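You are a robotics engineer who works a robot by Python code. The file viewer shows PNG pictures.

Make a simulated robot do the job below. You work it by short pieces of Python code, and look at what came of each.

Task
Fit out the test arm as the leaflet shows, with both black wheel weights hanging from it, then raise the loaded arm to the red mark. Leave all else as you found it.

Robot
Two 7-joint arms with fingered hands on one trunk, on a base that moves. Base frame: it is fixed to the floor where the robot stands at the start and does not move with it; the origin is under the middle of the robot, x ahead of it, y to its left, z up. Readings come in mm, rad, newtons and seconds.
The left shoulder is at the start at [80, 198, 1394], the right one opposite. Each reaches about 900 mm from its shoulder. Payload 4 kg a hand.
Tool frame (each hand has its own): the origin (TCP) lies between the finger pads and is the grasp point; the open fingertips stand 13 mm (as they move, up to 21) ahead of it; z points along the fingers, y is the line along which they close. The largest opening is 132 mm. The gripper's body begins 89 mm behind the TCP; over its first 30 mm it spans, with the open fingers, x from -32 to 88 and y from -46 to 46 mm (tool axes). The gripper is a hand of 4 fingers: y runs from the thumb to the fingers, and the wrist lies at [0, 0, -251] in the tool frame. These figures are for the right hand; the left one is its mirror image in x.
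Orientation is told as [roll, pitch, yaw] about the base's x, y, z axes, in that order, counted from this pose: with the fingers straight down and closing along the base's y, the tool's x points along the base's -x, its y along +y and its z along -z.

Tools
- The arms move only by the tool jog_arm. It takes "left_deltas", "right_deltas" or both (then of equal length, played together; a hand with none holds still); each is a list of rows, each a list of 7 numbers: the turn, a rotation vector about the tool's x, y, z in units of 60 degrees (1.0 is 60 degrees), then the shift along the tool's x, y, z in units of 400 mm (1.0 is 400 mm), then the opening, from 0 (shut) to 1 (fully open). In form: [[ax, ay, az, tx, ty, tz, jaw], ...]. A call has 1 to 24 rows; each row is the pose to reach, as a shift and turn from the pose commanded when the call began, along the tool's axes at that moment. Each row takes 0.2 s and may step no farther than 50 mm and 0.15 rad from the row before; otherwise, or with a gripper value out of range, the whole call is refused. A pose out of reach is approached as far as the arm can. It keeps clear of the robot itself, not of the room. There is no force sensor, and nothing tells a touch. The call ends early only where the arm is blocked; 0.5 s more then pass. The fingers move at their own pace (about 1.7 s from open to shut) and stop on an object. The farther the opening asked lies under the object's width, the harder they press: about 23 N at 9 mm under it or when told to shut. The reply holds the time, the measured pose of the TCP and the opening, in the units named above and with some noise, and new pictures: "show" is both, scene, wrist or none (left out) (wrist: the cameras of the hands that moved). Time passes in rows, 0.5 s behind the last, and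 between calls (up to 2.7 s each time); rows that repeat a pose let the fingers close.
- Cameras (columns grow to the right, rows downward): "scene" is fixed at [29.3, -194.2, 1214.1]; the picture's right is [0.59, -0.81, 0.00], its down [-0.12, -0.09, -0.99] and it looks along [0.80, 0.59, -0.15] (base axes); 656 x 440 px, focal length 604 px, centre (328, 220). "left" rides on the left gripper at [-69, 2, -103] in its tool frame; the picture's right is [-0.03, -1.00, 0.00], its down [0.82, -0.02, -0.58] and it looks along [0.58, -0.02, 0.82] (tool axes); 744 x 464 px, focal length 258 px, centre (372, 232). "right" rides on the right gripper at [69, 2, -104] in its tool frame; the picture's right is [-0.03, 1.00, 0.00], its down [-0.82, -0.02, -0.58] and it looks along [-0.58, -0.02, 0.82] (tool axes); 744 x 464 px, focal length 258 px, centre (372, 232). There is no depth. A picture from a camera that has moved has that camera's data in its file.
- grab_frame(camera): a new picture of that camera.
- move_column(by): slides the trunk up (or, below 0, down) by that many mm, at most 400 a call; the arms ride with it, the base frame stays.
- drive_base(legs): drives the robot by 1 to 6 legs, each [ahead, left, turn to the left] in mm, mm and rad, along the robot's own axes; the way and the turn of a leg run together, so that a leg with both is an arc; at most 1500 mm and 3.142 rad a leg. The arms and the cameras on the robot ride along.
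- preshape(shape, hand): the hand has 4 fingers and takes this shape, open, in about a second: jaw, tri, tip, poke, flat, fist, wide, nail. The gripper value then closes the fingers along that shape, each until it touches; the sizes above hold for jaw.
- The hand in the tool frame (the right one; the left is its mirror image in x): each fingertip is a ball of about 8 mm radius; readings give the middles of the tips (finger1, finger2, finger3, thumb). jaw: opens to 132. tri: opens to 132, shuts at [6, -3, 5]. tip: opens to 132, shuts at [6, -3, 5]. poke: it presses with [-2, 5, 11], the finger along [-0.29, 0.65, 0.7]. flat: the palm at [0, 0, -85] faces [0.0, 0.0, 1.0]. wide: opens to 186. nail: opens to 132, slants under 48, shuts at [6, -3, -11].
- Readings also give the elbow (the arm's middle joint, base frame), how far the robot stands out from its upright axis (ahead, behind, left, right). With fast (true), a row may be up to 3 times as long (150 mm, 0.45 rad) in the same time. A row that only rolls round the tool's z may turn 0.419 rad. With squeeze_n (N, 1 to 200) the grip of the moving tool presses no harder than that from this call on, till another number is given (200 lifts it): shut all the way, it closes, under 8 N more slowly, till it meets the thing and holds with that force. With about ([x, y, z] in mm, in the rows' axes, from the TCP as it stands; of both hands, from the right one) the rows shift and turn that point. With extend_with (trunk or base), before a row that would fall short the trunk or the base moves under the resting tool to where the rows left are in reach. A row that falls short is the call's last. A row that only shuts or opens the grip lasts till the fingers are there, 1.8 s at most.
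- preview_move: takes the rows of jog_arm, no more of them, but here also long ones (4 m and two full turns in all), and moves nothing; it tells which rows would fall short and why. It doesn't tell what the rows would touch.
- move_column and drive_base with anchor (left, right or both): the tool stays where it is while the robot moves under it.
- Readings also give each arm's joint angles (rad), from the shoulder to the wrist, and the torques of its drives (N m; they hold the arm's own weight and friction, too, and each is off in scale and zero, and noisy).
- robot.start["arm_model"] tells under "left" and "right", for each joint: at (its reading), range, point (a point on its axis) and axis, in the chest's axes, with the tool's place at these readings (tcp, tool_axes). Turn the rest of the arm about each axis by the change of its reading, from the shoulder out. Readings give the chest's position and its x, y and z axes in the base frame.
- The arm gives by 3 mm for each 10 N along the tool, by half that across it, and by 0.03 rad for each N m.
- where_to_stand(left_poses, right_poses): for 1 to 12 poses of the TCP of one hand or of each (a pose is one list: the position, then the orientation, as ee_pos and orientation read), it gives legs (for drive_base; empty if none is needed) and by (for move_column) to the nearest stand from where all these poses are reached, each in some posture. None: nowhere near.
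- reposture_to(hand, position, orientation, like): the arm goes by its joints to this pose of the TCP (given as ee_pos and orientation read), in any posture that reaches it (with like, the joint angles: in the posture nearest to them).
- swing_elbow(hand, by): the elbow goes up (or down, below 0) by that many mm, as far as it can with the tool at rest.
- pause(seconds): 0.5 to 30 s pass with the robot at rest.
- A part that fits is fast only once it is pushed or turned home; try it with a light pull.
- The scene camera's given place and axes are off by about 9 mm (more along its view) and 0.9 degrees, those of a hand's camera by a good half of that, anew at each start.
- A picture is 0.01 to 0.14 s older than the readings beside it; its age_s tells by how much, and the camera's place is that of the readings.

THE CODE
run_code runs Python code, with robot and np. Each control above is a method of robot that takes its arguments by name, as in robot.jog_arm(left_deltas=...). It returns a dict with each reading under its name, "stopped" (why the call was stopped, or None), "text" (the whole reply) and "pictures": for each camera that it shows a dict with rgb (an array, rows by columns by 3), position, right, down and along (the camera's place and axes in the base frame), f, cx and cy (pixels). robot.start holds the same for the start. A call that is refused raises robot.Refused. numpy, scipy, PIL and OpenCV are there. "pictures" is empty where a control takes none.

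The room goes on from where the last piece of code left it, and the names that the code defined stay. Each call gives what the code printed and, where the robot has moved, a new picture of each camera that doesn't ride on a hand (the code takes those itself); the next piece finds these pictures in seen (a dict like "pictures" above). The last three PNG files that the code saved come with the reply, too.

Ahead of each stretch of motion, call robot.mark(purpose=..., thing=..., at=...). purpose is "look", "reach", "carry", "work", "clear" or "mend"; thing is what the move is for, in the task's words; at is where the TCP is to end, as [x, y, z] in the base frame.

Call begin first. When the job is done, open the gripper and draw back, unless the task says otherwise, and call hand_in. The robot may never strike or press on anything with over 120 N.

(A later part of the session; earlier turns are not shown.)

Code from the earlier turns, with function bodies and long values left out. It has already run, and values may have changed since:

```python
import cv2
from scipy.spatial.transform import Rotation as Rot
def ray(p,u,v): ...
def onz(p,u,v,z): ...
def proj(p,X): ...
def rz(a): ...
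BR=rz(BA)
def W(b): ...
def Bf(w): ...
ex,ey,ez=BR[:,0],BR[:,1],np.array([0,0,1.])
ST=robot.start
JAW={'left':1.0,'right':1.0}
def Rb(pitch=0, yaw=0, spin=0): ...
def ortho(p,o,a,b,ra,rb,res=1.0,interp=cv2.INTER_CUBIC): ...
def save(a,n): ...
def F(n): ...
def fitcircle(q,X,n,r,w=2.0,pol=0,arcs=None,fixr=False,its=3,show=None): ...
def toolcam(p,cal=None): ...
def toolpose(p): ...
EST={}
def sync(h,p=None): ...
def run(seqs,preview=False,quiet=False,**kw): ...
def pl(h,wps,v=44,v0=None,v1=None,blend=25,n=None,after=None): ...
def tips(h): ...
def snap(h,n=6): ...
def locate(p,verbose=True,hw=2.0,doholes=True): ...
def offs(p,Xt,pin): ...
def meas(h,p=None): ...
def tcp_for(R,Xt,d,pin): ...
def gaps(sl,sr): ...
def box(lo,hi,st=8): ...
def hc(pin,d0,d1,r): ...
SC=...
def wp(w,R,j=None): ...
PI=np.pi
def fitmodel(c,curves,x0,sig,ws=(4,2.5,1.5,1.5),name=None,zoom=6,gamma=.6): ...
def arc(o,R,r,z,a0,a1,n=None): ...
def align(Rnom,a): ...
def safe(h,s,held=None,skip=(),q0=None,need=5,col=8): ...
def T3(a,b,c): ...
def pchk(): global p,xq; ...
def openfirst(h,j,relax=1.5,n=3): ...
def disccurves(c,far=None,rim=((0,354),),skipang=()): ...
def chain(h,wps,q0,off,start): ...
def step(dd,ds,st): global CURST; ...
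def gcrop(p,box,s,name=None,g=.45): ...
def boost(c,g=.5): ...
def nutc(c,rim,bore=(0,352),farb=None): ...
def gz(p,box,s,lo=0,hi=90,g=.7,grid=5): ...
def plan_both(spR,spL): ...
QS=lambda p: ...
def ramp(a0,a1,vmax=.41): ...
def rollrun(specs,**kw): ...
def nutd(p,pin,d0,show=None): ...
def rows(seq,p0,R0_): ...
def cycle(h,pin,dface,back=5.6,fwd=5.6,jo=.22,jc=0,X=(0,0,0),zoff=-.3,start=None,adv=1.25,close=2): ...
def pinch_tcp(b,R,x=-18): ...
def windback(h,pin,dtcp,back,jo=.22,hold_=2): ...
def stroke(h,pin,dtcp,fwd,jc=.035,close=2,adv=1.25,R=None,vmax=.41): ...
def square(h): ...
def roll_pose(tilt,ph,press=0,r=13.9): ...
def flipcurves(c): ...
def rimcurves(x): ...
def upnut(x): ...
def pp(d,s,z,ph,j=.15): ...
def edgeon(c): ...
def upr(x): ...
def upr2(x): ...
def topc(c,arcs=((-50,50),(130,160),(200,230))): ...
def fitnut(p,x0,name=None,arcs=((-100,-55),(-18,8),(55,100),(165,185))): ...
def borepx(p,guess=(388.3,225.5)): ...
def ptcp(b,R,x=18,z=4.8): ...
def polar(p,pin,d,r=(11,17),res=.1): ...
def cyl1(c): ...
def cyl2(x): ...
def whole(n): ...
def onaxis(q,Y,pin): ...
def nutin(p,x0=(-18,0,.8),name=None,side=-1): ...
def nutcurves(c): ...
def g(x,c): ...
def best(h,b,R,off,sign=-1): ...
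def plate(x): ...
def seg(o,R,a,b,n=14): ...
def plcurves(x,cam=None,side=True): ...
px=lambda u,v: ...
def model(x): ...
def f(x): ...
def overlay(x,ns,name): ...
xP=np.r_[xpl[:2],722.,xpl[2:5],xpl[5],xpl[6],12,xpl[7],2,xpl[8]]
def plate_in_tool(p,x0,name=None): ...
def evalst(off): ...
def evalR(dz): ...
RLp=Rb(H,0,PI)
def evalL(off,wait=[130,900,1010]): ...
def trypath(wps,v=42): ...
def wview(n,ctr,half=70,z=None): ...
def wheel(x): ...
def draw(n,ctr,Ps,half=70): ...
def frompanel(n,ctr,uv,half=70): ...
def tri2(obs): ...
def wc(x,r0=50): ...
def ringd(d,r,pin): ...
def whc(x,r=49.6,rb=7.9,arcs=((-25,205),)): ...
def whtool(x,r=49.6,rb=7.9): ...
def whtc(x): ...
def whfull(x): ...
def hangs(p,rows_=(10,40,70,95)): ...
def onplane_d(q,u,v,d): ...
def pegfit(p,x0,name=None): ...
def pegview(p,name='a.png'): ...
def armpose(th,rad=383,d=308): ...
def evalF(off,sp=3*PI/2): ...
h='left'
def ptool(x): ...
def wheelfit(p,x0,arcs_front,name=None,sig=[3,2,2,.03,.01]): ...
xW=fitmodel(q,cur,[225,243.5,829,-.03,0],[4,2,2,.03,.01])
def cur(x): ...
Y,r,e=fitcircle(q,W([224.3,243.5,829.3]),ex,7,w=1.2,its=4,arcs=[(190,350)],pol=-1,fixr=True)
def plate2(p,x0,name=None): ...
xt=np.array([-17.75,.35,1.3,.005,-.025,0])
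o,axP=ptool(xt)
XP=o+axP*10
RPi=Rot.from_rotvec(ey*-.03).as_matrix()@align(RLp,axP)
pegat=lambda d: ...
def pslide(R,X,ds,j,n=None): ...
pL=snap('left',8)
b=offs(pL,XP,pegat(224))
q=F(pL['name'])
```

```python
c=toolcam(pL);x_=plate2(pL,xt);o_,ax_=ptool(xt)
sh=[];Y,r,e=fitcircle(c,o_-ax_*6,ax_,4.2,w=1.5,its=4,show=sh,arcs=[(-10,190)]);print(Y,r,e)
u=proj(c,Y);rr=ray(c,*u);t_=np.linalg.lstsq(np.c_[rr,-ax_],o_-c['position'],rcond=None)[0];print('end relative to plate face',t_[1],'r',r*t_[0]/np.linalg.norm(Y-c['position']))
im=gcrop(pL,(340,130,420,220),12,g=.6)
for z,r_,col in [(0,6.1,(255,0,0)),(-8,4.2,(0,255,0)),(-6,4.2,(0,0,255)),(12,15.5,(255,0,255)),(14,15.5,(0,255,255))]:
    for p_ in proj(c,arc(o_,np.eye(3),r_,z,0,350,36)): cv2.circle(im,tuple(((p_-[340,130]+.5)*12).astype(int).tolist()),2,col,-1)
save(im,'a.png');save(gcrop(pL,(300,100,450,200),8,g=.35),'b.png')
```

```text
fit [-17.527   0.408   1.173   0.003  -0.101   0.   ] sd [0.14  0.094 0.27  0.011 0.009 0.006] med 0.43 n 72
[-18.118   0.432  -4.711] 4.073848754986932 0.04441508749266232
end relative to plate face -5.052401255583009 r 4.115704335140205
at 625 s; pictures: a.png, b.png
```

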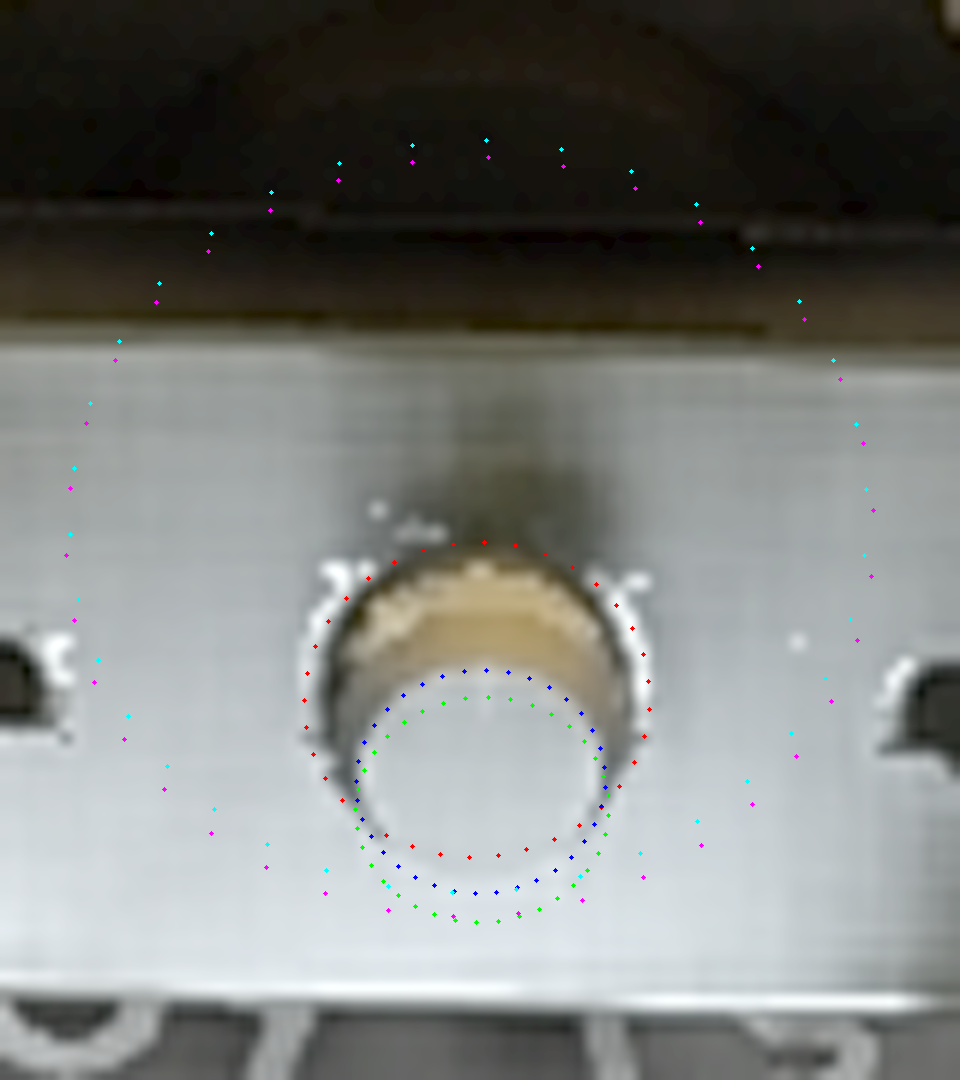

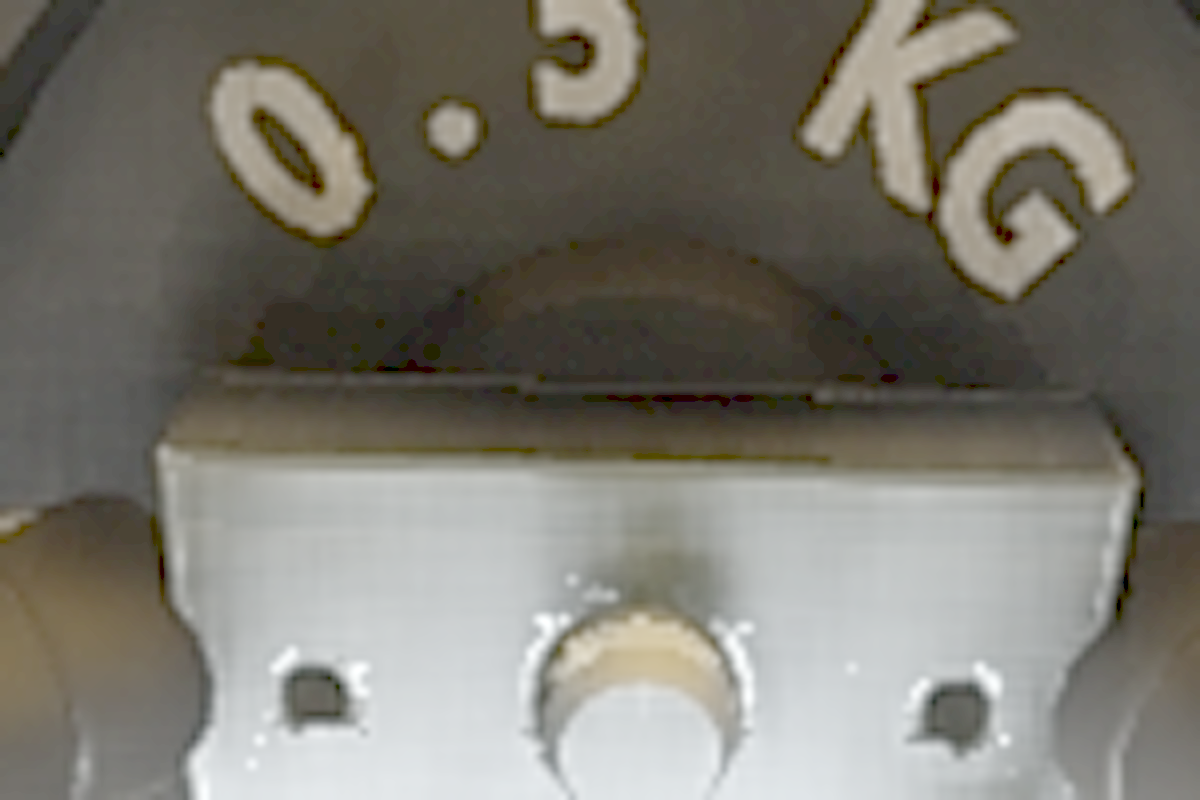

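```python
def protr(p):
    c=toolcam(p);x_=fitmodel(c,lambda x:[(arc(np.array(x),np.eye(3),2.2,0,0,330,12)+[0,sg*16.7,0],0) for sg in(-1,1)]+[(seg(np.array(x),np.eye(3),[13.1,-16,.4],[13.1,16,.4]),0)],xt[:3],[1,1,1.5],ws=(2,1.5))
    o_=x_;ax_=np.array([0,0,1.]);Y,r,e=fitcircle(c,o_-ax_*7,ax_,4.15,w=2.5,its=5,arcs=[(-10,190)],fixr=True)
    rr=ray(c,*proj(c,Y));t_=np.linalg.lstsq(np.c_[rr,-ax_],o_-c['position'],rcond=None)[0];print('protrusion %.1f e %.2f'%(-t_[1],e))
protr(pL);print(ST['left_joint torques']);A_=gcrop(pL,(300,100,450,220),4.5,g=.4)
robot.mark(purpose='work',thing='press the clamp plate against the wheel',at=W([216,243.5,847]).tolist())
p0,R=EST[h]
run({h:[(p0+ex*1+ey*.6,R,.2),(p0+ex*2+ey*1.2,R,.2),(p0+ex*3+ey*1.4,R,.2)]});tips(h);print(ST['left_joint torques'])
pL=snap('left',8);protr(pL)
q=F(pL['name']);xW3=fitmodel(q,lambda x:cur(x)[:3],[226.2,243.5,828.4,-.04,0],[4,2,.3,.02,.01])
save(np.hstack([A_,gcrop(pL,(300,100,450,220),4.5,g=.4)]),'a.png')
```

```text
fit [-18.166   0.405   1.399] sd [0.222 0.096 0.395] med 0.27 n 38
protrusion 5.8 e 0.09
[2.04, 23.78, 19.31, 11.73, -2.31, -0.84, -0.01]
left at [213.4 242.5 846.9] err [-4.4 -2.8  0.5] rot [2. 5. 1.] grip 33.1 q [-1.09  0.44  0.54  0.35 -1.37 -1.33  0.66] t 626.2
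left tips [[-18.5, 29.4, 5.4], [18.1, 6.2, 0.2], [17.9, -6.5, 0.6], [-18.6, -29.4, 5.3]] w 33.1
[4.09, 24.67, 19.24, 11.51, -2.13, -0.97, 0.02]
pic L172
fit [-17.976   0.279   1.601] sd [0.227 0.1   0.407] med 0.38 n 38
protrusion 5.9 e 0.10
fit [227.621 242.093 826.531  -0.044  -0.001] sd [0.243 0.111 0.046 0.012 0.006] med 0.23 n 39
at 626 s; pictures: scene, a.png
```

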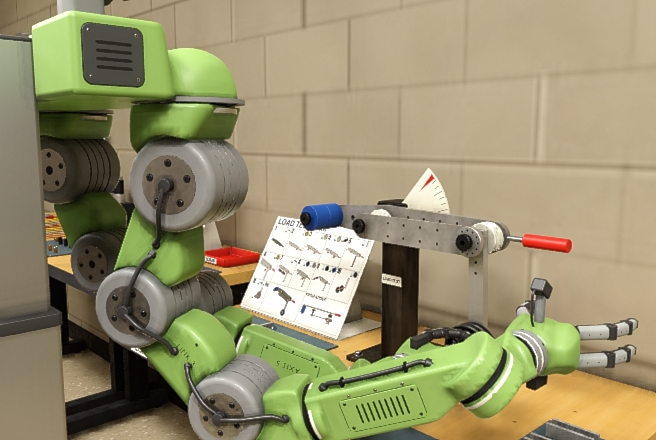

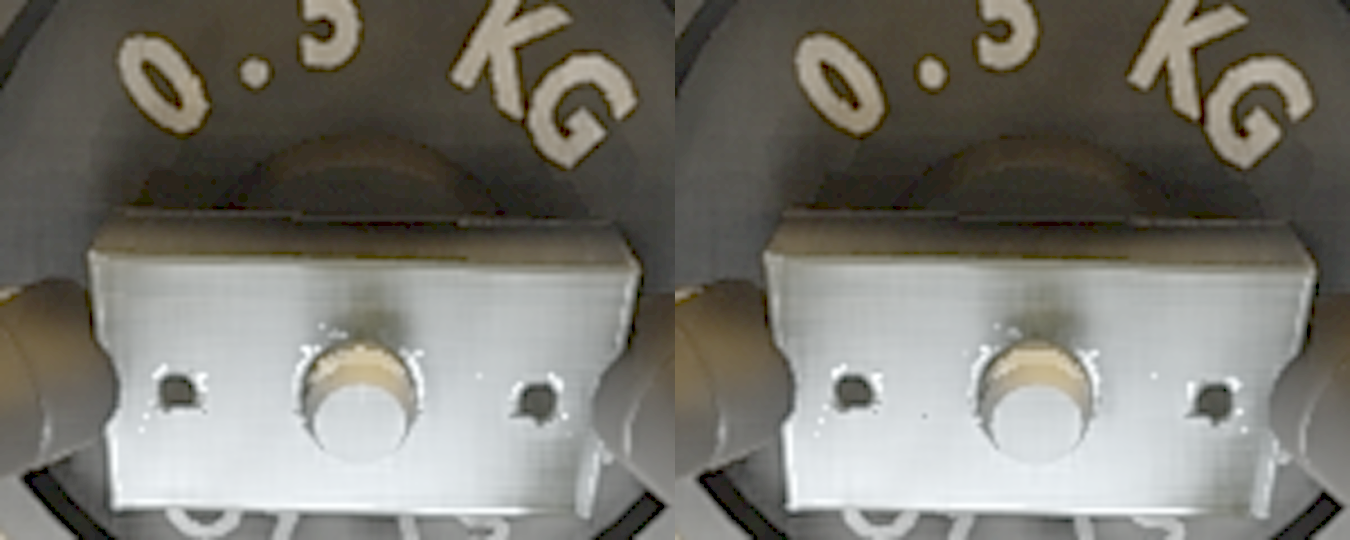

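```python
p0,R=EST['left']
robot.mark(purpose='look',thing='gap between clamp plate and wheel',at=EST['right'][0].tolist())
run({'left':[(p0-ex*2.5-ey*.3,R,.2)]*4,'right':[(EST['right'][0],EST['right'][1],.45)]*4})
pR=snap('right',16);locate(pR);q=F(pR['name']);u=proj(q,W([220,243,830]));print(u)
x0,y0=int(u[0]-55),int(u[1]-50);save(gcrop(pR,(x0,y0,x0+110,y0+100),11,g=.55),'a.png')
pL=snap('left',8);protr(pL)
```

```text
left at [212.5 242.9 846.2] err [-2.8 -2.1 -0.2] rot [ 1.  3. -0.] grip 32.7 q [-1.09  0.44  0.54  0.35 -1.37 -1.33  0.67] t 627.5
right at [160.   12.  943.7] err [ 0.4  0.7 -0.3] rot [-2.  0. -1.] grip 66.0 q [ 1.01 -0.39  0.95  1.35  1.72 -1.25  0.74] t 627.5
pic R173
R173 tracked 1 holes 0 med 0.14 max 0.14 pn [-0.5 -0.3 -0.3] [-0.  -0.1  0.2] []
[134.28  296.026]
pic L174
fit [-17.856   0.194   1.691] sd [0.245 0.11  0.436] med 0.50 n 38
protrusion 6.1 e 0.11
at 628 s; pictures: scene, a.png
```

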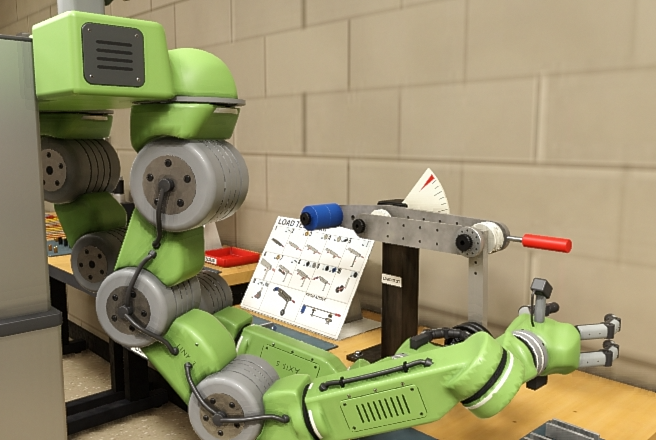

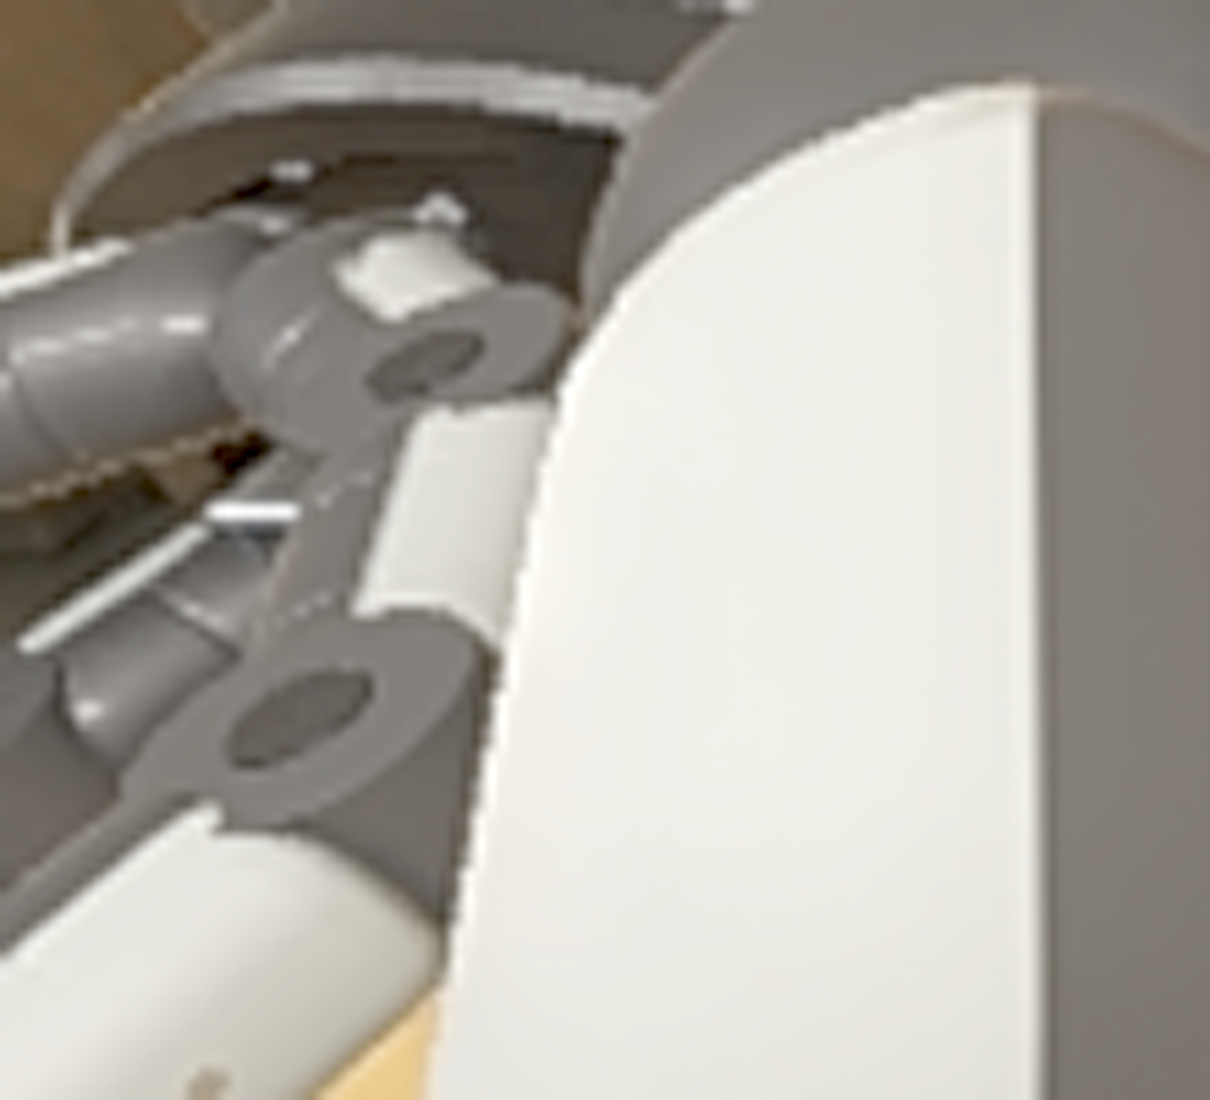

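```python
h='left';print(ST['clock'],Bf(EST[h][0]).round(1),Bf(meas(h)[0]).round(1),JAW)
p0,R=EST[h];e1=W([212.6,244.2,846.3])
s=[(e1,R,.2)]+[(e1,R,.5)]*3
s=pl(h,[(e1-ex*34-[0,0,1],R,.5)],v=12,v0=4,v1=10,after=s)
robot.mark(purpose='clear',thing='clamp plate',at=(e1-ex*34).tolist())
run({h:s})
pL=snap('left',10);locate(pL);pR=snap('right',16);locate(pR)
save(gcrop(pL,(292,50,472,230),6,g=.5),'a.png')
q=F(pR['name']);u=proj(q,W([220,243,830]));x0,y0=int(u[0]-55),int(u[1]-50);save(gcrop(pR,(x0,y0,x0+110,y0+100),10,g=.55),'b.png')
```

```text
627.5 [215.3 245.  846.4] [212.4 242.8 846.2] {'left': 0.2, 'right': 0.45}
left at [177.7 243.2 845.2] err [-0.9 -1.  -0.1] rot [ 1. -0.  2.] grip 65.6 q [-1.16  0.34  0.62  0.41 -1.32 -1.41  0.65] t 630.6
pic L175
L175 tracked 13 holes 3 med 0.20 max 0.61 pn [ 0.4 -0.2 -1.5] [-0.3 -0.4  0.4] []
pic R176
R176 tracked 2 holes 0 med 0.20 max 0.30 pn [ 0.3 -1.  -0.1] [0.1 0.  0.4] []
at 631 s; pictures: scene, a.png, b.png
```

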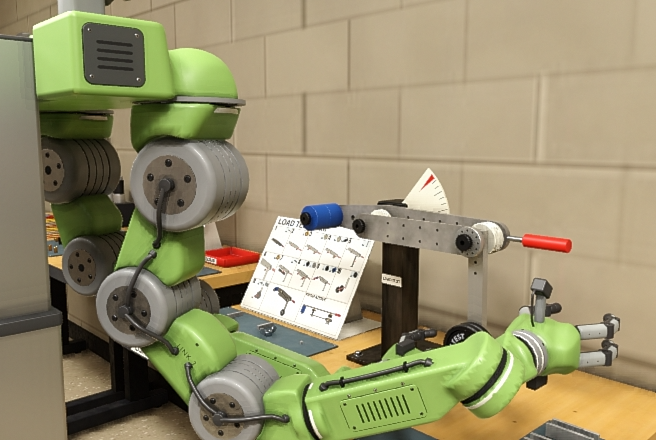

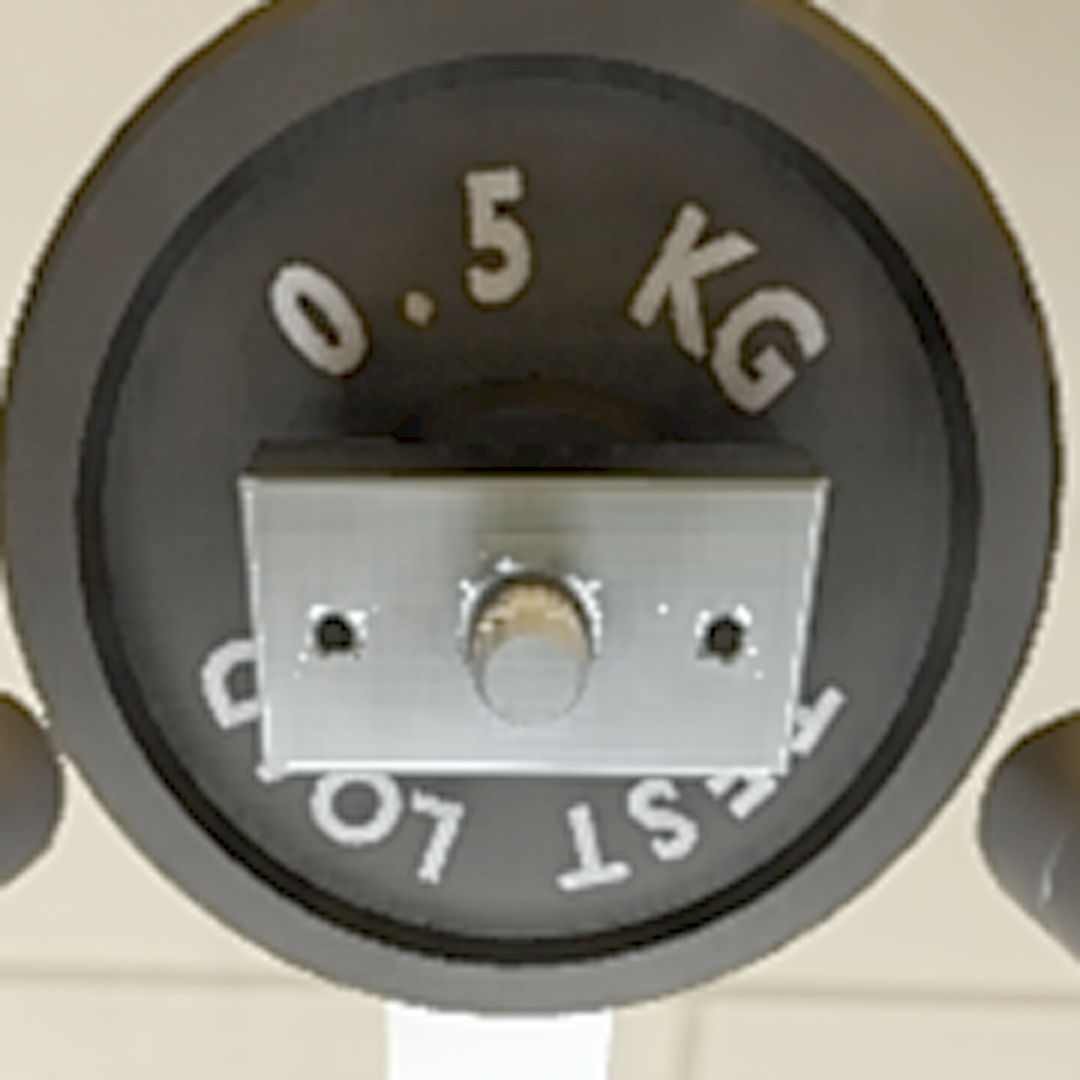

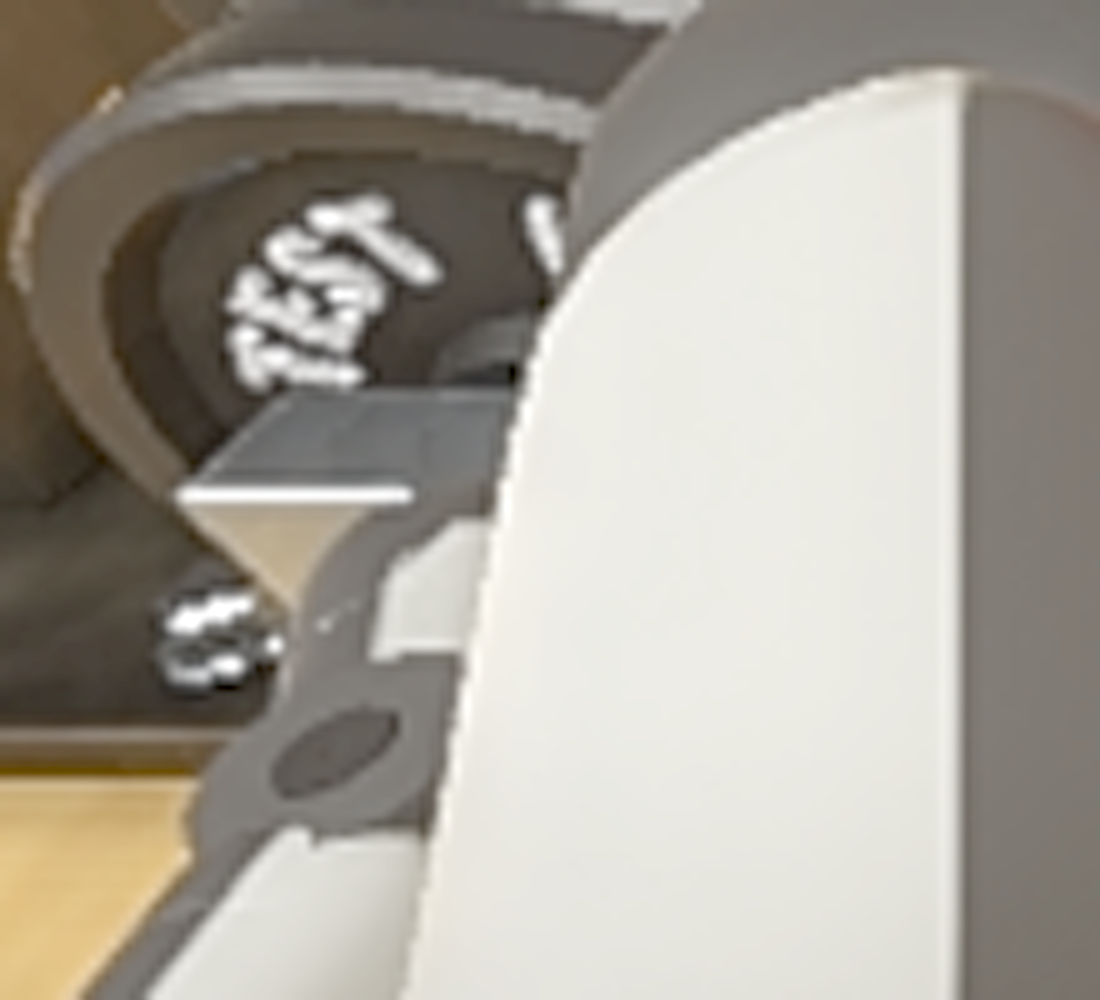

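```python
uR=lambda a,b:np.array([x0+a/10-.45,y0+b/10-.45]);uL=lambda a,b:np.array([292+a/6-.42,50+b/6-.42])
print('front corner',tri2([('R176',uR(176,496)),('L175',uL(783,772))]))
print('back corner on z',Bf(onz(F('R176'),*uR(290,391),841.6)).round(1),'front',Bf(onz(F('R176'),*uR(176,496),841.2)).round(1))
q=F('L175');xa=fitmodel(q,cur,[226.2,243.5,828.4,-.04,0],[4,2,2,.02,.01])
def curR(x):
    o,R=wheel(x);return [(arc(o,R,47.4,0,20,80,16),0),(arc(o,R,41,0,20,70,12),0)]
qr=F('R176');im=gcrop(R176,(x0,y0,x0+110,y0+100),10,g=.55)
for dd,col in((225,(255,0,0)),(228,(0,255,0))):
    o,R=wheel([dd,243.5,828,-.04,0])
    for p_ in proj(qr,np.vstack([arc(o,R,47.4,0,0,355,90),arc(o,R,15.9,0,0,355,30)])): cv2.circle(im,tuple(((p_-[x0,y0]+.5)*10).astype(int).tolist()),2,col,-1)
save(im,'a.png')
def platew(x):
    o,R=wheel(x);e=.7;a,b=23.9,13.1
    return [(seg(o,R,[-a*e,b,.4],[a*e,b,.4]),0),(seg(o,R,[a,-b*e,.4],[a,b*e,.4],8),0),(seg(o,R,[-a,-b*e,.4],[-a,b*e,.4],8),0),(seg(o,R,[-a*e,-b+.3,0],[a*e,-b+.3,0]),0)]
xpw=fitmodel(q,platew,[212.5,243.5,828,-.04,0],[3,2,2,.01,.01],name='b.png')
Y,r,e=fitcircle(q,W([206,243.5,828]),ex,4.15,w=2,its=4,fixr=True);print('end on d=206',Bf(Y).round(2),e,Bf(q['position']).round(1))
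```

```text
front corner (array([213.259, 267.579, 839.741]), [0.36, 0.4])
back corner on z [224.1 265.1 841.6] front [211.9 265.1 841.2]
fit [224.006 243.33  827.045  -0.045   0.001] sd [0.21  0.12  0.065 0.006 0.007] med 0.13 n 45
fit [211.133 243.433 826.338  -0.041  -0.008] sd [0.37  0.088 0.164 0.008 0.009] med 0.24 n 44
end on d=206 [206.   243.61 828.53] 0.09360695421949225 [ 82.  238.8 773.6]
at 631 s; pictures: a.png, b.png
```

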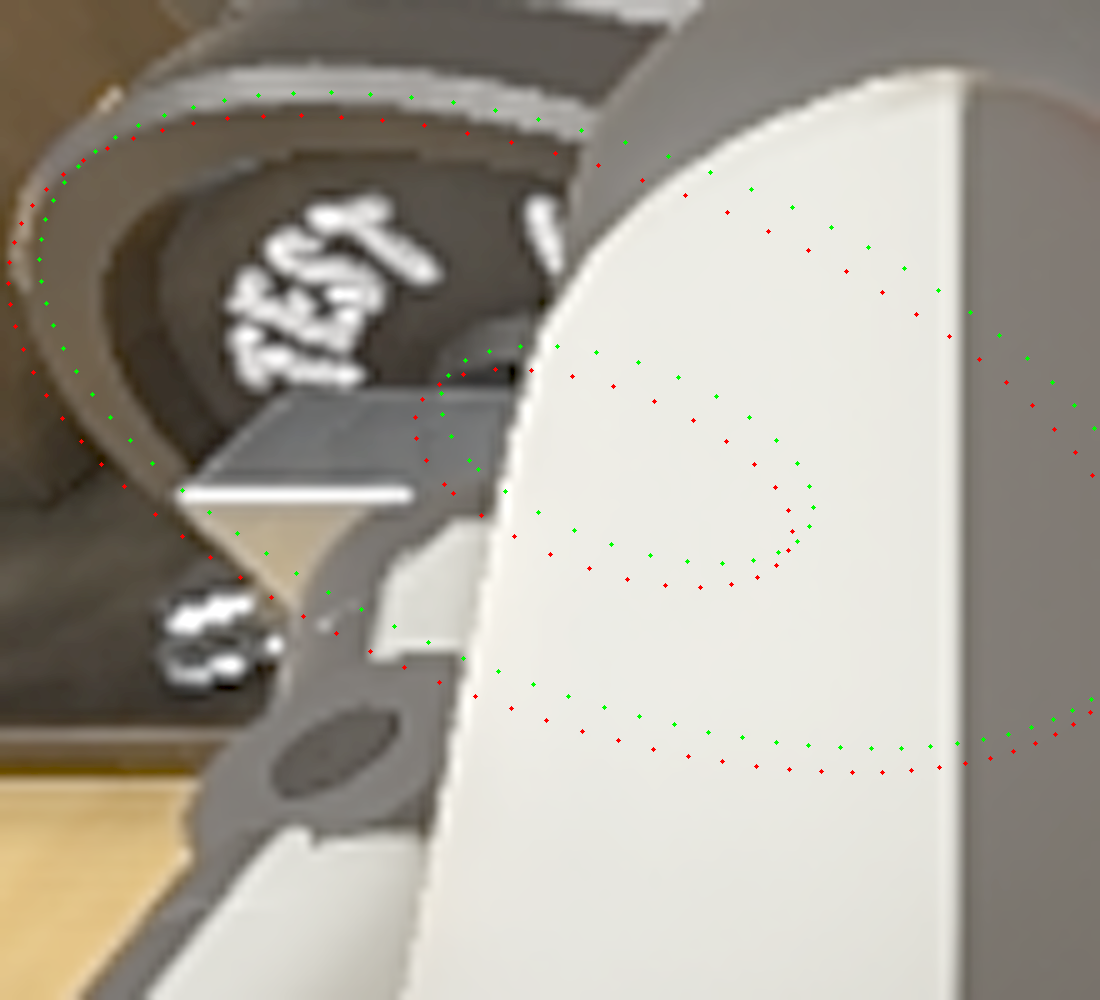

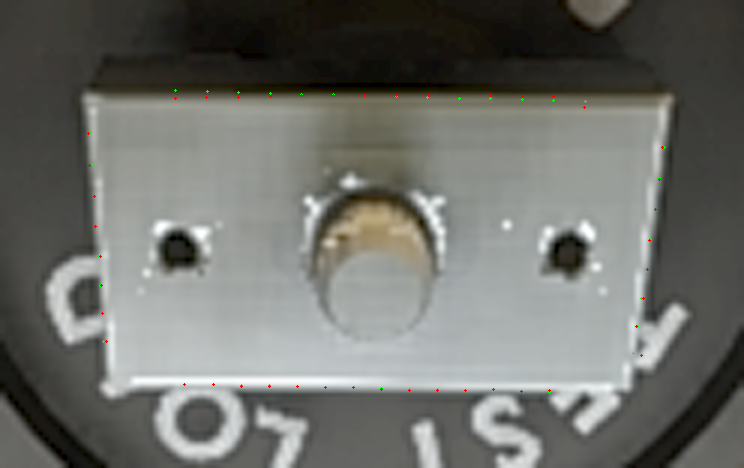

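```python
names=[n for n in globals() if isinstance(globals()[n],dict) and 'rgb' in globals()[n] and globals()[n].get('name')==n]
WC=[248,851,716];cand=[]
for n in names:
    try:q=F(n)
    except Exception: continue
    X=W(WC);v=X-q['position']
    if v@q['along']>0 and q['rgb'].shape[1]==744:
        u=proj(q,X)
        if 25<u[0]<719 and 25<u[1]<439: cand.append((round(np.linalg.norm(v)),n))
cand=sorted(cand);print(cand[:30])
ims=[]
for _,n in cand[:24]:
    im,f=wview(n,WC,36);im=cv2.resize(im,(230,230));cv2.putText(im,n,(3,14),0,.5,(255,0,255),1);ims.append(im)
save(np.vstack([np.hstack(ims[i:i+6]) for i in range(0,24,6)]),'a.png')
```

```text
[(159, 'L106'), (223, 'L126'), (233, 'R63'), (249, 'R62'), (255, 'L3'), (265, 'L32'), (268, 'L67'), (270, 'L150'), (280, 'L65'), (293, 'L132'), (301, 'L133'), (305, 'L131'), (333, 'R38'), (335, 'L149'), (350, 'R37'), (381, 'L69'), (381, 'L70'), (421, 'L143'), (423, 'L142'), (424, 'L141'), (425, 'L139'), (425, 'L140'), (434, 'L136'), (435, 'L135'), (438, 'L134'), (495, 'L8'), (498, 'L166'), (521, 'L105'), (542, 'L85'), (543, 'L75')]
at 631 s; pictures: a.png
```

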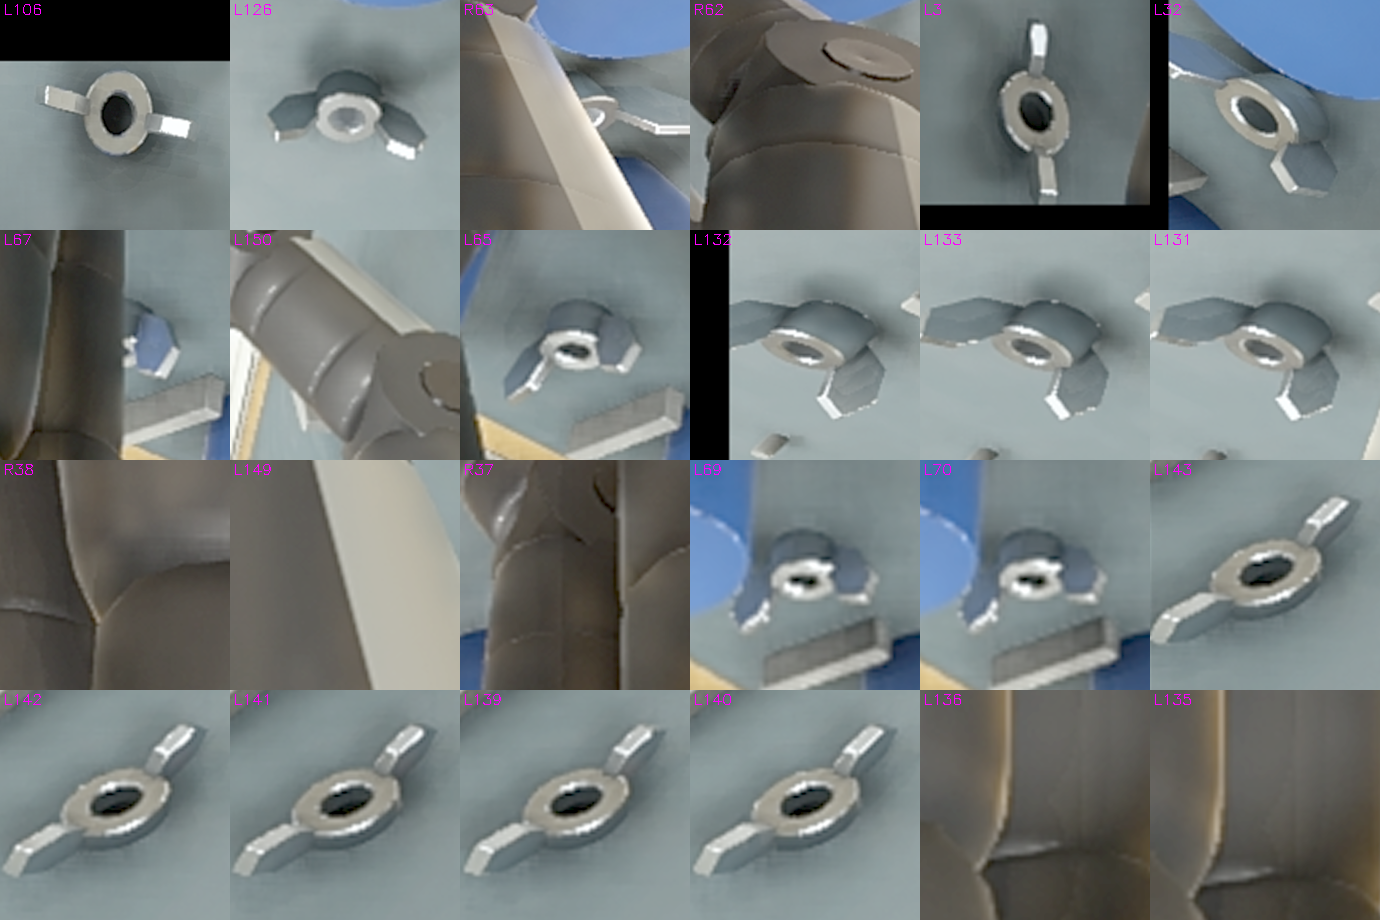

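```python
fp=lambda n,u:frompanel(n,WC,np.array(u)*2.,36)
print('hub',tri2([('L106',fp('L106',(118,114))),('L126',fp('L126',(119,118))),('L3',fp('L3',(116,112))),('L32',fp('L32',(111,114))),('L65',fp('L65',(113,120))),('L133',fp('L133',(104,119))),('L131',fp('L131',(117,117))),('L143',fp('L143',(117,112)))]))
print('far wing top',tri2([('L106',fp('L106',(175,127))),('L126',fp('L126',(171,151))),('L3',fp('L3',(118,38))),('L133',fp('L133',(137,178))),('L131',fp('L131',(141,178))),('L143',fp('L143',(20,170)))]))
print('near wing top',tri2([('L106',fp('L106',(57,96))),('L126',fp('L126',(57,136))),('L3',fp('L3',(128,184))),('L143',fp('L143',(182,50)))]))
```

```text
hub (array([248.454, 850.928, 717.206]), [1.16, 0.97, 0.14, 0.8, 0.3, 3.71, 1.86, 0.21])
far wing top (array([259.078, 850.645, 727.041]), [15.0, 7.9, 10.06, 8.98, 10.22, 53.92])
near wing top (array([238.084, 851.987, 734.294]), [16.99, 11.51, 17.63, 43.11])
at 631 s; pictures: none, as the robot has not moved
```

```python
A_,e=tri2([('L106',fp('L106',(175,127))),('L126',fp('L126',(171,151))),('L3',fp('L3',(118,38))),('L133',fp('L133',(137,178))),('L131',fp('L131',(141,178))),('L143',fp('L143',(182,50)))]);print(A_,e)
B_,e=tri2([('L106',fp('L106',(57,96))),('L126',fp('L126',(57,136))),('L3',fp('L3',(128,184))),('L143',fp('L143',(20,170)))]);print(B_,e)
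ang=np.arctan2(A_[1]-B_[1],A_[0]-B_[0]);print(ang,(A_+B_)/2,np.linalg.norm(A_-B_))
dirw=np.cos(ang)*ex+np.sin(ang)*ey;nw=np.cross(ez,dirw);WH=np.array([248.4,851.0])
ims=[]
for n in('L126','L133','L131'):
    im=ortho(F(n),W([*WH,706.6])+nw*2,dirw,-ez,(-30,30),(-28,4),res=.1).copy()
    for a in range(-30,31,10): cv2.line(im,(300+a*10,0),(300+a*10,320),(255,0,255),1)
    for b in range(0,28,5): cv2.line(im,(0,280-b*10),(600,280-b*10),(255,0,255),1)
    ims.append(im)
im=ortho(F('L106'),W([*WH,726]),dirw,-nw,(-30,30),(-16,16),res=.1).copy()
for a in range(-30,31,10): cv2.line(im,(300+a*10,0),(300+a*10,320),(255,0,255),1)
cv2.line(im,(0,160),(600,160),(255,0,255),1)
save(np.vstack([np.hstack(ims[:2]),np.hstack([ims[2],im])]),'a.png')
```

```text
[265.608 847.974 727.211] [0.69, 0.49, 0.6, 0.99, 1.04, 0.78]
[229.538 853.545 725.61 ] [3.71, 2.38, 1.12, 5.66]
-0.15325675226815222 [247.573 850.759 726.411] 36.532785463551676
at 631 s; pictures: a.png
```

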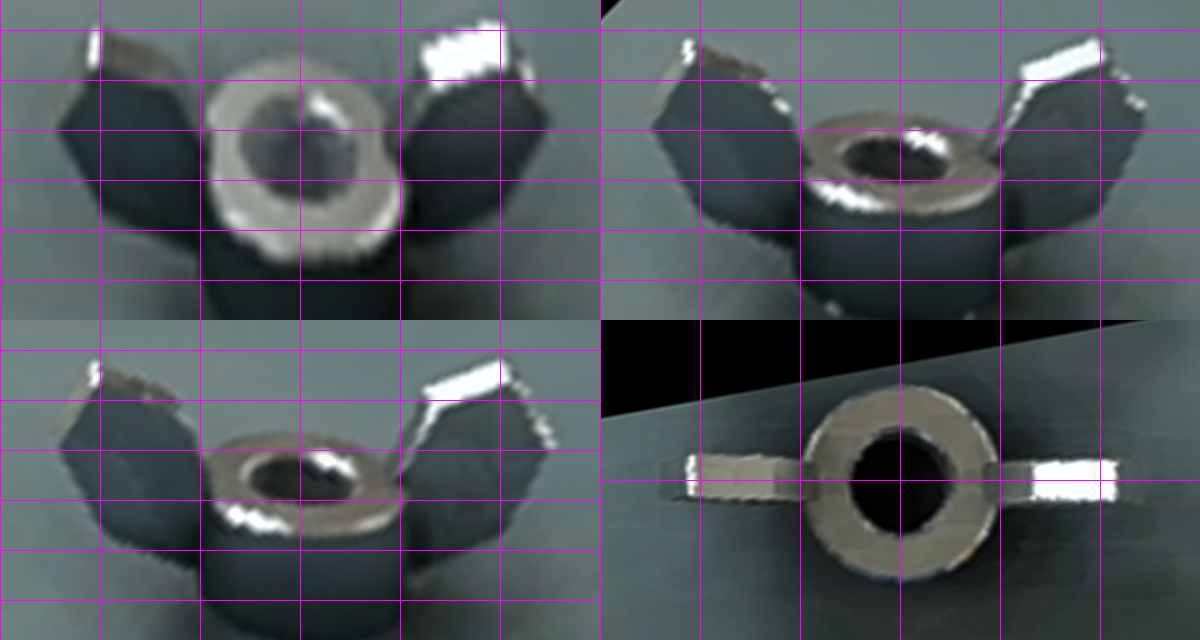

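```python
SC['plateOn']=box([213,219,815],[226,268,842],5);SC['wOn']=hc([243.5,828.5],226,254,49.7);SC['hangerOn']=np.vstack([box([247,228,811],[270,258,1048]),hc([243.5,828.2],205.4,226,5)])
SC['bar2']=box([280,900,706],[310,908,714],4)
sync(h,pL);RWN=Rb(0,0,PI+.153)
s=pl(h,[(W([166,300,850]),RLp,.45),wp([10,560,915],Rb(.95,0,PI),.3),wp([215,825,1010],Rb(.12,0,PI+.14),.22),(W([*WH,752]),RWN,.22)],v=42,v0=12,v1=6)
Q=safe(h,s);print(len(s),gaps(s,[(EST['right'][0],EST['right'][1],.45)]))
robot.mark(purpose='reach',thing='wing nut',at=W([*WH,725.6]).tolist())
run({h:s})
pL=snap('left',8);locate(pL);q=F(pL['name'])
def wingc(x,top=False):
    o=W(x[:3]);R=BR@rz(x[3])   # o: hub top centre
    return [(arc(o,R,9.6,0,35,145,12),0),(arc(o,R,9.6,0,215,325,12),0),(arc(o,R,5.3,0,0,345,24),0)]+[(seg(o,R,[sg*14,sy*2,8.6],[sg*20,sy*2,11.2],6),0) for sg in(-1,1) for sy in(-1,1)]
xwn=fitmodel(q,wingc,[*WH,717.3,-.153],[1.5,1.5,.5,.05],ws=(2.5,2,1.5),name='a.png',zoom=10)
```

```text
sync left [-2.2 -1.2 -0.1] [ 2.1  0.  -0.1]
Traceback (most recent call last):
  File "code283", line 4, in <module>
    s=pl(h,[(W([166,300,850]),RLp,.45),wp([10,560,915],Rb(.95,0,PI),.3),wp([215,825,1010],Rb(.12,0,PI+.14),.22),(W([*WH,752]),RWN,.22)],v=42,v0=12,v1=6)
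  File "code23", line 33, in pl
    return plan(h,wps,v,v0,v1,blend,n,start=EST[h])
  File "code6", line 38, in plan
    ps,qs,js=dense(p0,R0,JAW[h],wps,blend)
             ~~~~~^^^^^^^^^^^^^^^^^^^^^^^^
  File "code6", line 16, in dense
    L=max(np.linalg.norm(P[i+1]-P[i]),ang(Rs[i],Rs[i+1])*330,1.0); n=int(np.ceil(L))
                                      ~~~^^^^^^^^^^^^^^^
TypeError: 'numpy.float64' object is not callable
at 631 s; pictures: none, as the robot has not moved
```

```python
def ang(A,B): return float(np.linalg.norm(Rot.from_matrix(A.T@B).as_rotvec()))
s=pl(h,[(W([166,300,850]),RLp,.45),wp([10,560,915],Rb(.95,0,PI),.3),wp([215,825,1010],Rb(.12,0,PI+.14),.22),(W([*WH,752]),RWN,.22)],v=42,v0=12,v1=6)
Q=safe(h,s);gp=gaps(s,[(EST['right'][0],EST['right'][1],.45)]);assert gp>125
robot.mark(purpose='reach',thing='wing nut',at=W([*WH,725.6]).tolist())
run({h:s})
pL=snap('left',8);locate(pL);q=F(pL['name'])
def wingc(x,top=False):
    o=W(x[:3]);R=BR@rz(x[3])   # o: hub top centre
    return [(arc(o,R,9.6,0,35,145,12),0),(arc(o,R,9.6,0,215,325,12),0),(arc(o,R,5.3,0,0,345,24),0)]+[(seg(o,R,[sg*14,sy*2,8.6],[sg*20,sy*2,11.2],6),0) for sg in(-1,1) for sy in(-1,1)]
xwn=fitmodel(q,wingc,[*WH,717.3,-.153],[1.5,1.5,.5,.05],ws=(2.5,2,1.5),name='a.png',zoom=10)
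```

```text
left check: column 18.0 end q [ 0.29  0.38  1.09  0.17  0.66 -2.   -1.33] margins [0.72 0.31 0.05 0.13 1.56 0.86 1.67] miss 0.0 min|q6| 0.94
  near: {'hangerOn': (23, 'finger', 1), 'wing': (13, 'finger', 17)} of 19
left check: column 18.0 end q [ 0.29  0.38  1.09  0.17  0.66 -2.   -1.33] margins [0.72 0.31 0.05 0.13 1.56 0.86 1.67] miss 0.0 min|q6| 0.94
right check: column 31.0 end q [ 1.   -0.39  0.95  1.35  1.72 -1.24  0.73] margins [0.87 0.76 0.71 1.22 1.15 1.62 2.27] miss 0.0 min|q6| 1.24
gaps [147, 155, 173, 199, 228, 258, 286, 310, 327, 339, 344, 344, 342, 337, 336, 344, 355, 362, 364]
left at [250.4 850.2 751. ] err [ 2.  -0.8 -1. ] rot [-3. -1. -3.] grip 28.8 q [ 0.28  0.36  1.05  0.26  0.71 -2.08 -1.29] t 635.5
pic L177
L177 tracked 20 holes 0 med 0.11 max 0.43 pn [-0.2  0.1 -0.5] [ 0.4 -0.3 -0.1] []
fit [248.355 850.973 718.051  -0.168] sd [0.242 0.061 0.466 0.004] med 0.44 n 72
at 636 s; pictures: scene, a.png
```

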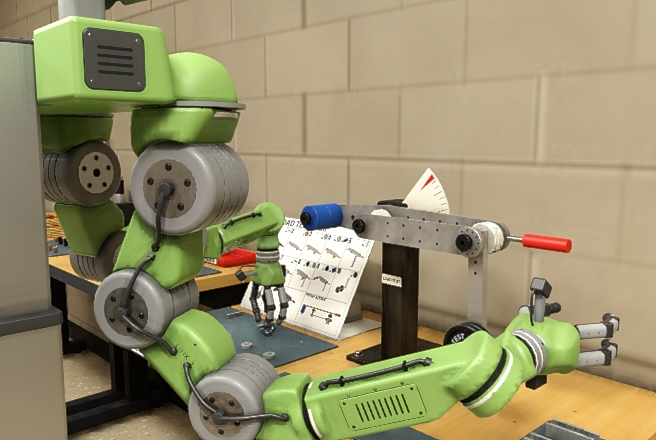

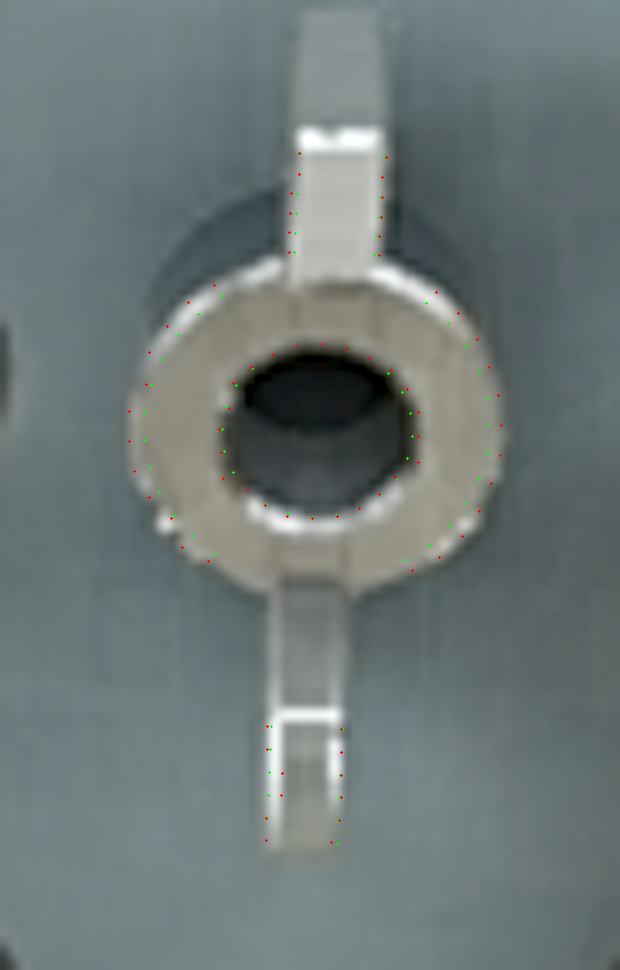

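```python
sync(h,pL);RWN=Rb(0,0,PI+.165);tg=W([248.4,851,725.3])
run({h:pl(h,[(tg+[0,0,10],RWN,.18),(tg,RWN,.16)],v=10,v1=3,blend=4)})
pL=snap('left',8);locate(pL)
def wingt(p,x0,name=None,sig=[2,2,1,.03,.03,.05]):
    c=toolcam(p)
    def cu(x):
        o=np.array(x[:3]);R=Rot.from_rotvec(x[3:6]).as_matrix()@np.diag([1,-1,-1.])   # local z up (toward the hand), x along the wings
        return [(arc(o,R,10.3,-.5,60,120,8),0),(arc(o,R,10.3,-.5,240,300,8),0),(arc(o,R,5.35,-.5,110,250,14),0),(arc(o,R,5.35,-11,-50,50,12),0),(arc(o,R,5.35,-.5,-50,50,10),0)]
    return fitmodel(c,cu,x0,sig,ws=(3,2,1.5,1.5),name=name,zoom=10)
t,R=toolpose(pL);oc=R.T@(W([248.4,851,718])-t);print(oc.round(2))
xg=wingt(pL,[*oc,0,0,0],'a.png',[2,2,.3,.02,.02,.05])
```

```text
sync left [ 2.5 -0.3 -1.2] [-2.3 -0.6 -4.2]
left at [248.9 851.2 725.9] err [0.5 0.2 0.6] rot [-3.  0. -1.] grip 21.2 q [ 0.28  0.35  1.    0.29  0.67 -2.01 -1.33] t 637.0
pic L178
L178 tracked 11 holes 0 med 0.13 max 0.62 pn [-0.  -0.1 -0.3] [-0.1 -0.1  0. ] []
[0.09 0.82 7.88]
fit [ 0.268  0.619  7.889 -0.009 -0.004  0.011] sd [0.182 0.071 0.276 0.011 0.008 0.048] med 0.14 n 52
at 637 s; pictures: scene, a.png
```

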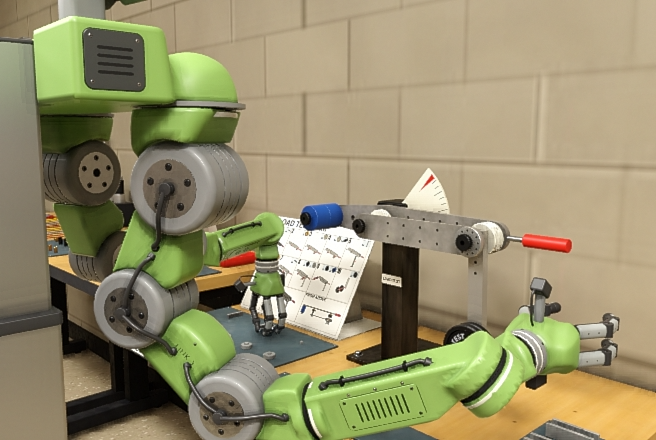

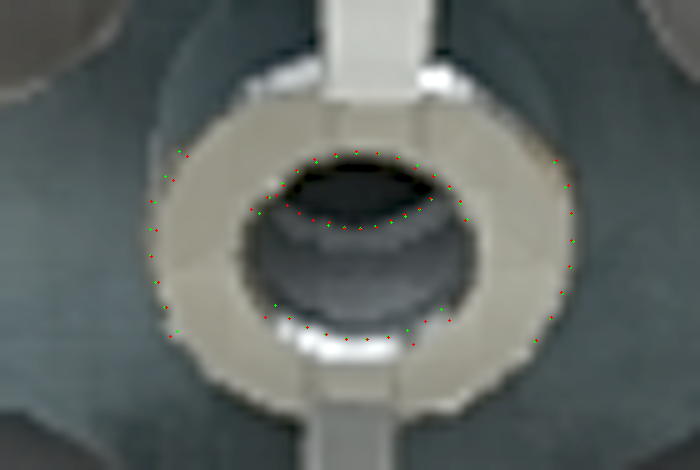

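```python
p0,R=EST[h];p1=p0+R@[.2,.5,.4]
run({h:[(p1,R,.09),(p1,R,.04),(p1,R,0),(p1,R,0),(p1,R,0)]});tips(h)
robot.mark(purpose='carry',thing='wing nut to the hanger peg',at=W([188,243.5,828]).tolist())
run({h:pl(h,[(p1+[0,0,22],R,0)],v=8,v0=3,v1=8)});tips(h)
pL=snap('left',8);save(gcrop(pL,(302,120,462,300),6,g=.6),'b.png')
xg=wingt(pL,xg,'a.png',[2,2,1,.05,.05,.05])
```

```text
left at [249.4 850.3 724.6] err [ 0.9 -0.2 -0.3] rot [-3.  0. -2.] grip 4.3 q [ 0.28  0.35  1.    0.29  0.67 -2.01 -1.33] t 638.7
left tips [[-17.6, 6.5, 4.6], [17.8, 5.9, 4.1], [18.1, -7.6, 4.4], [-17.4, -7.1, 4.7]] w 4.3
left at [248.6 850.4 747.5] err [ 0.1 -0.1  0.6] rot [-3. -0. -1.] grip 4.3 q [ 0.28  0.35  1.06  0.27  0.7  -2.07 -1.3 ] t 640.0
left tips [[-17.6, 6.5, 4.6], [17.8, 5.9, 4.1], [18.1, -7.6, 4.4], [-17.4, -7.1, 4.7]] w 4.3
pic L179
fit [0.202 0.072 6.747 0.02  0.008 0.014] sd [0.4   0.088 0.634 0.015 0.011 0.048] med 0.37 n 52
at 640 s; pictures: scene, b.png, a.png
```

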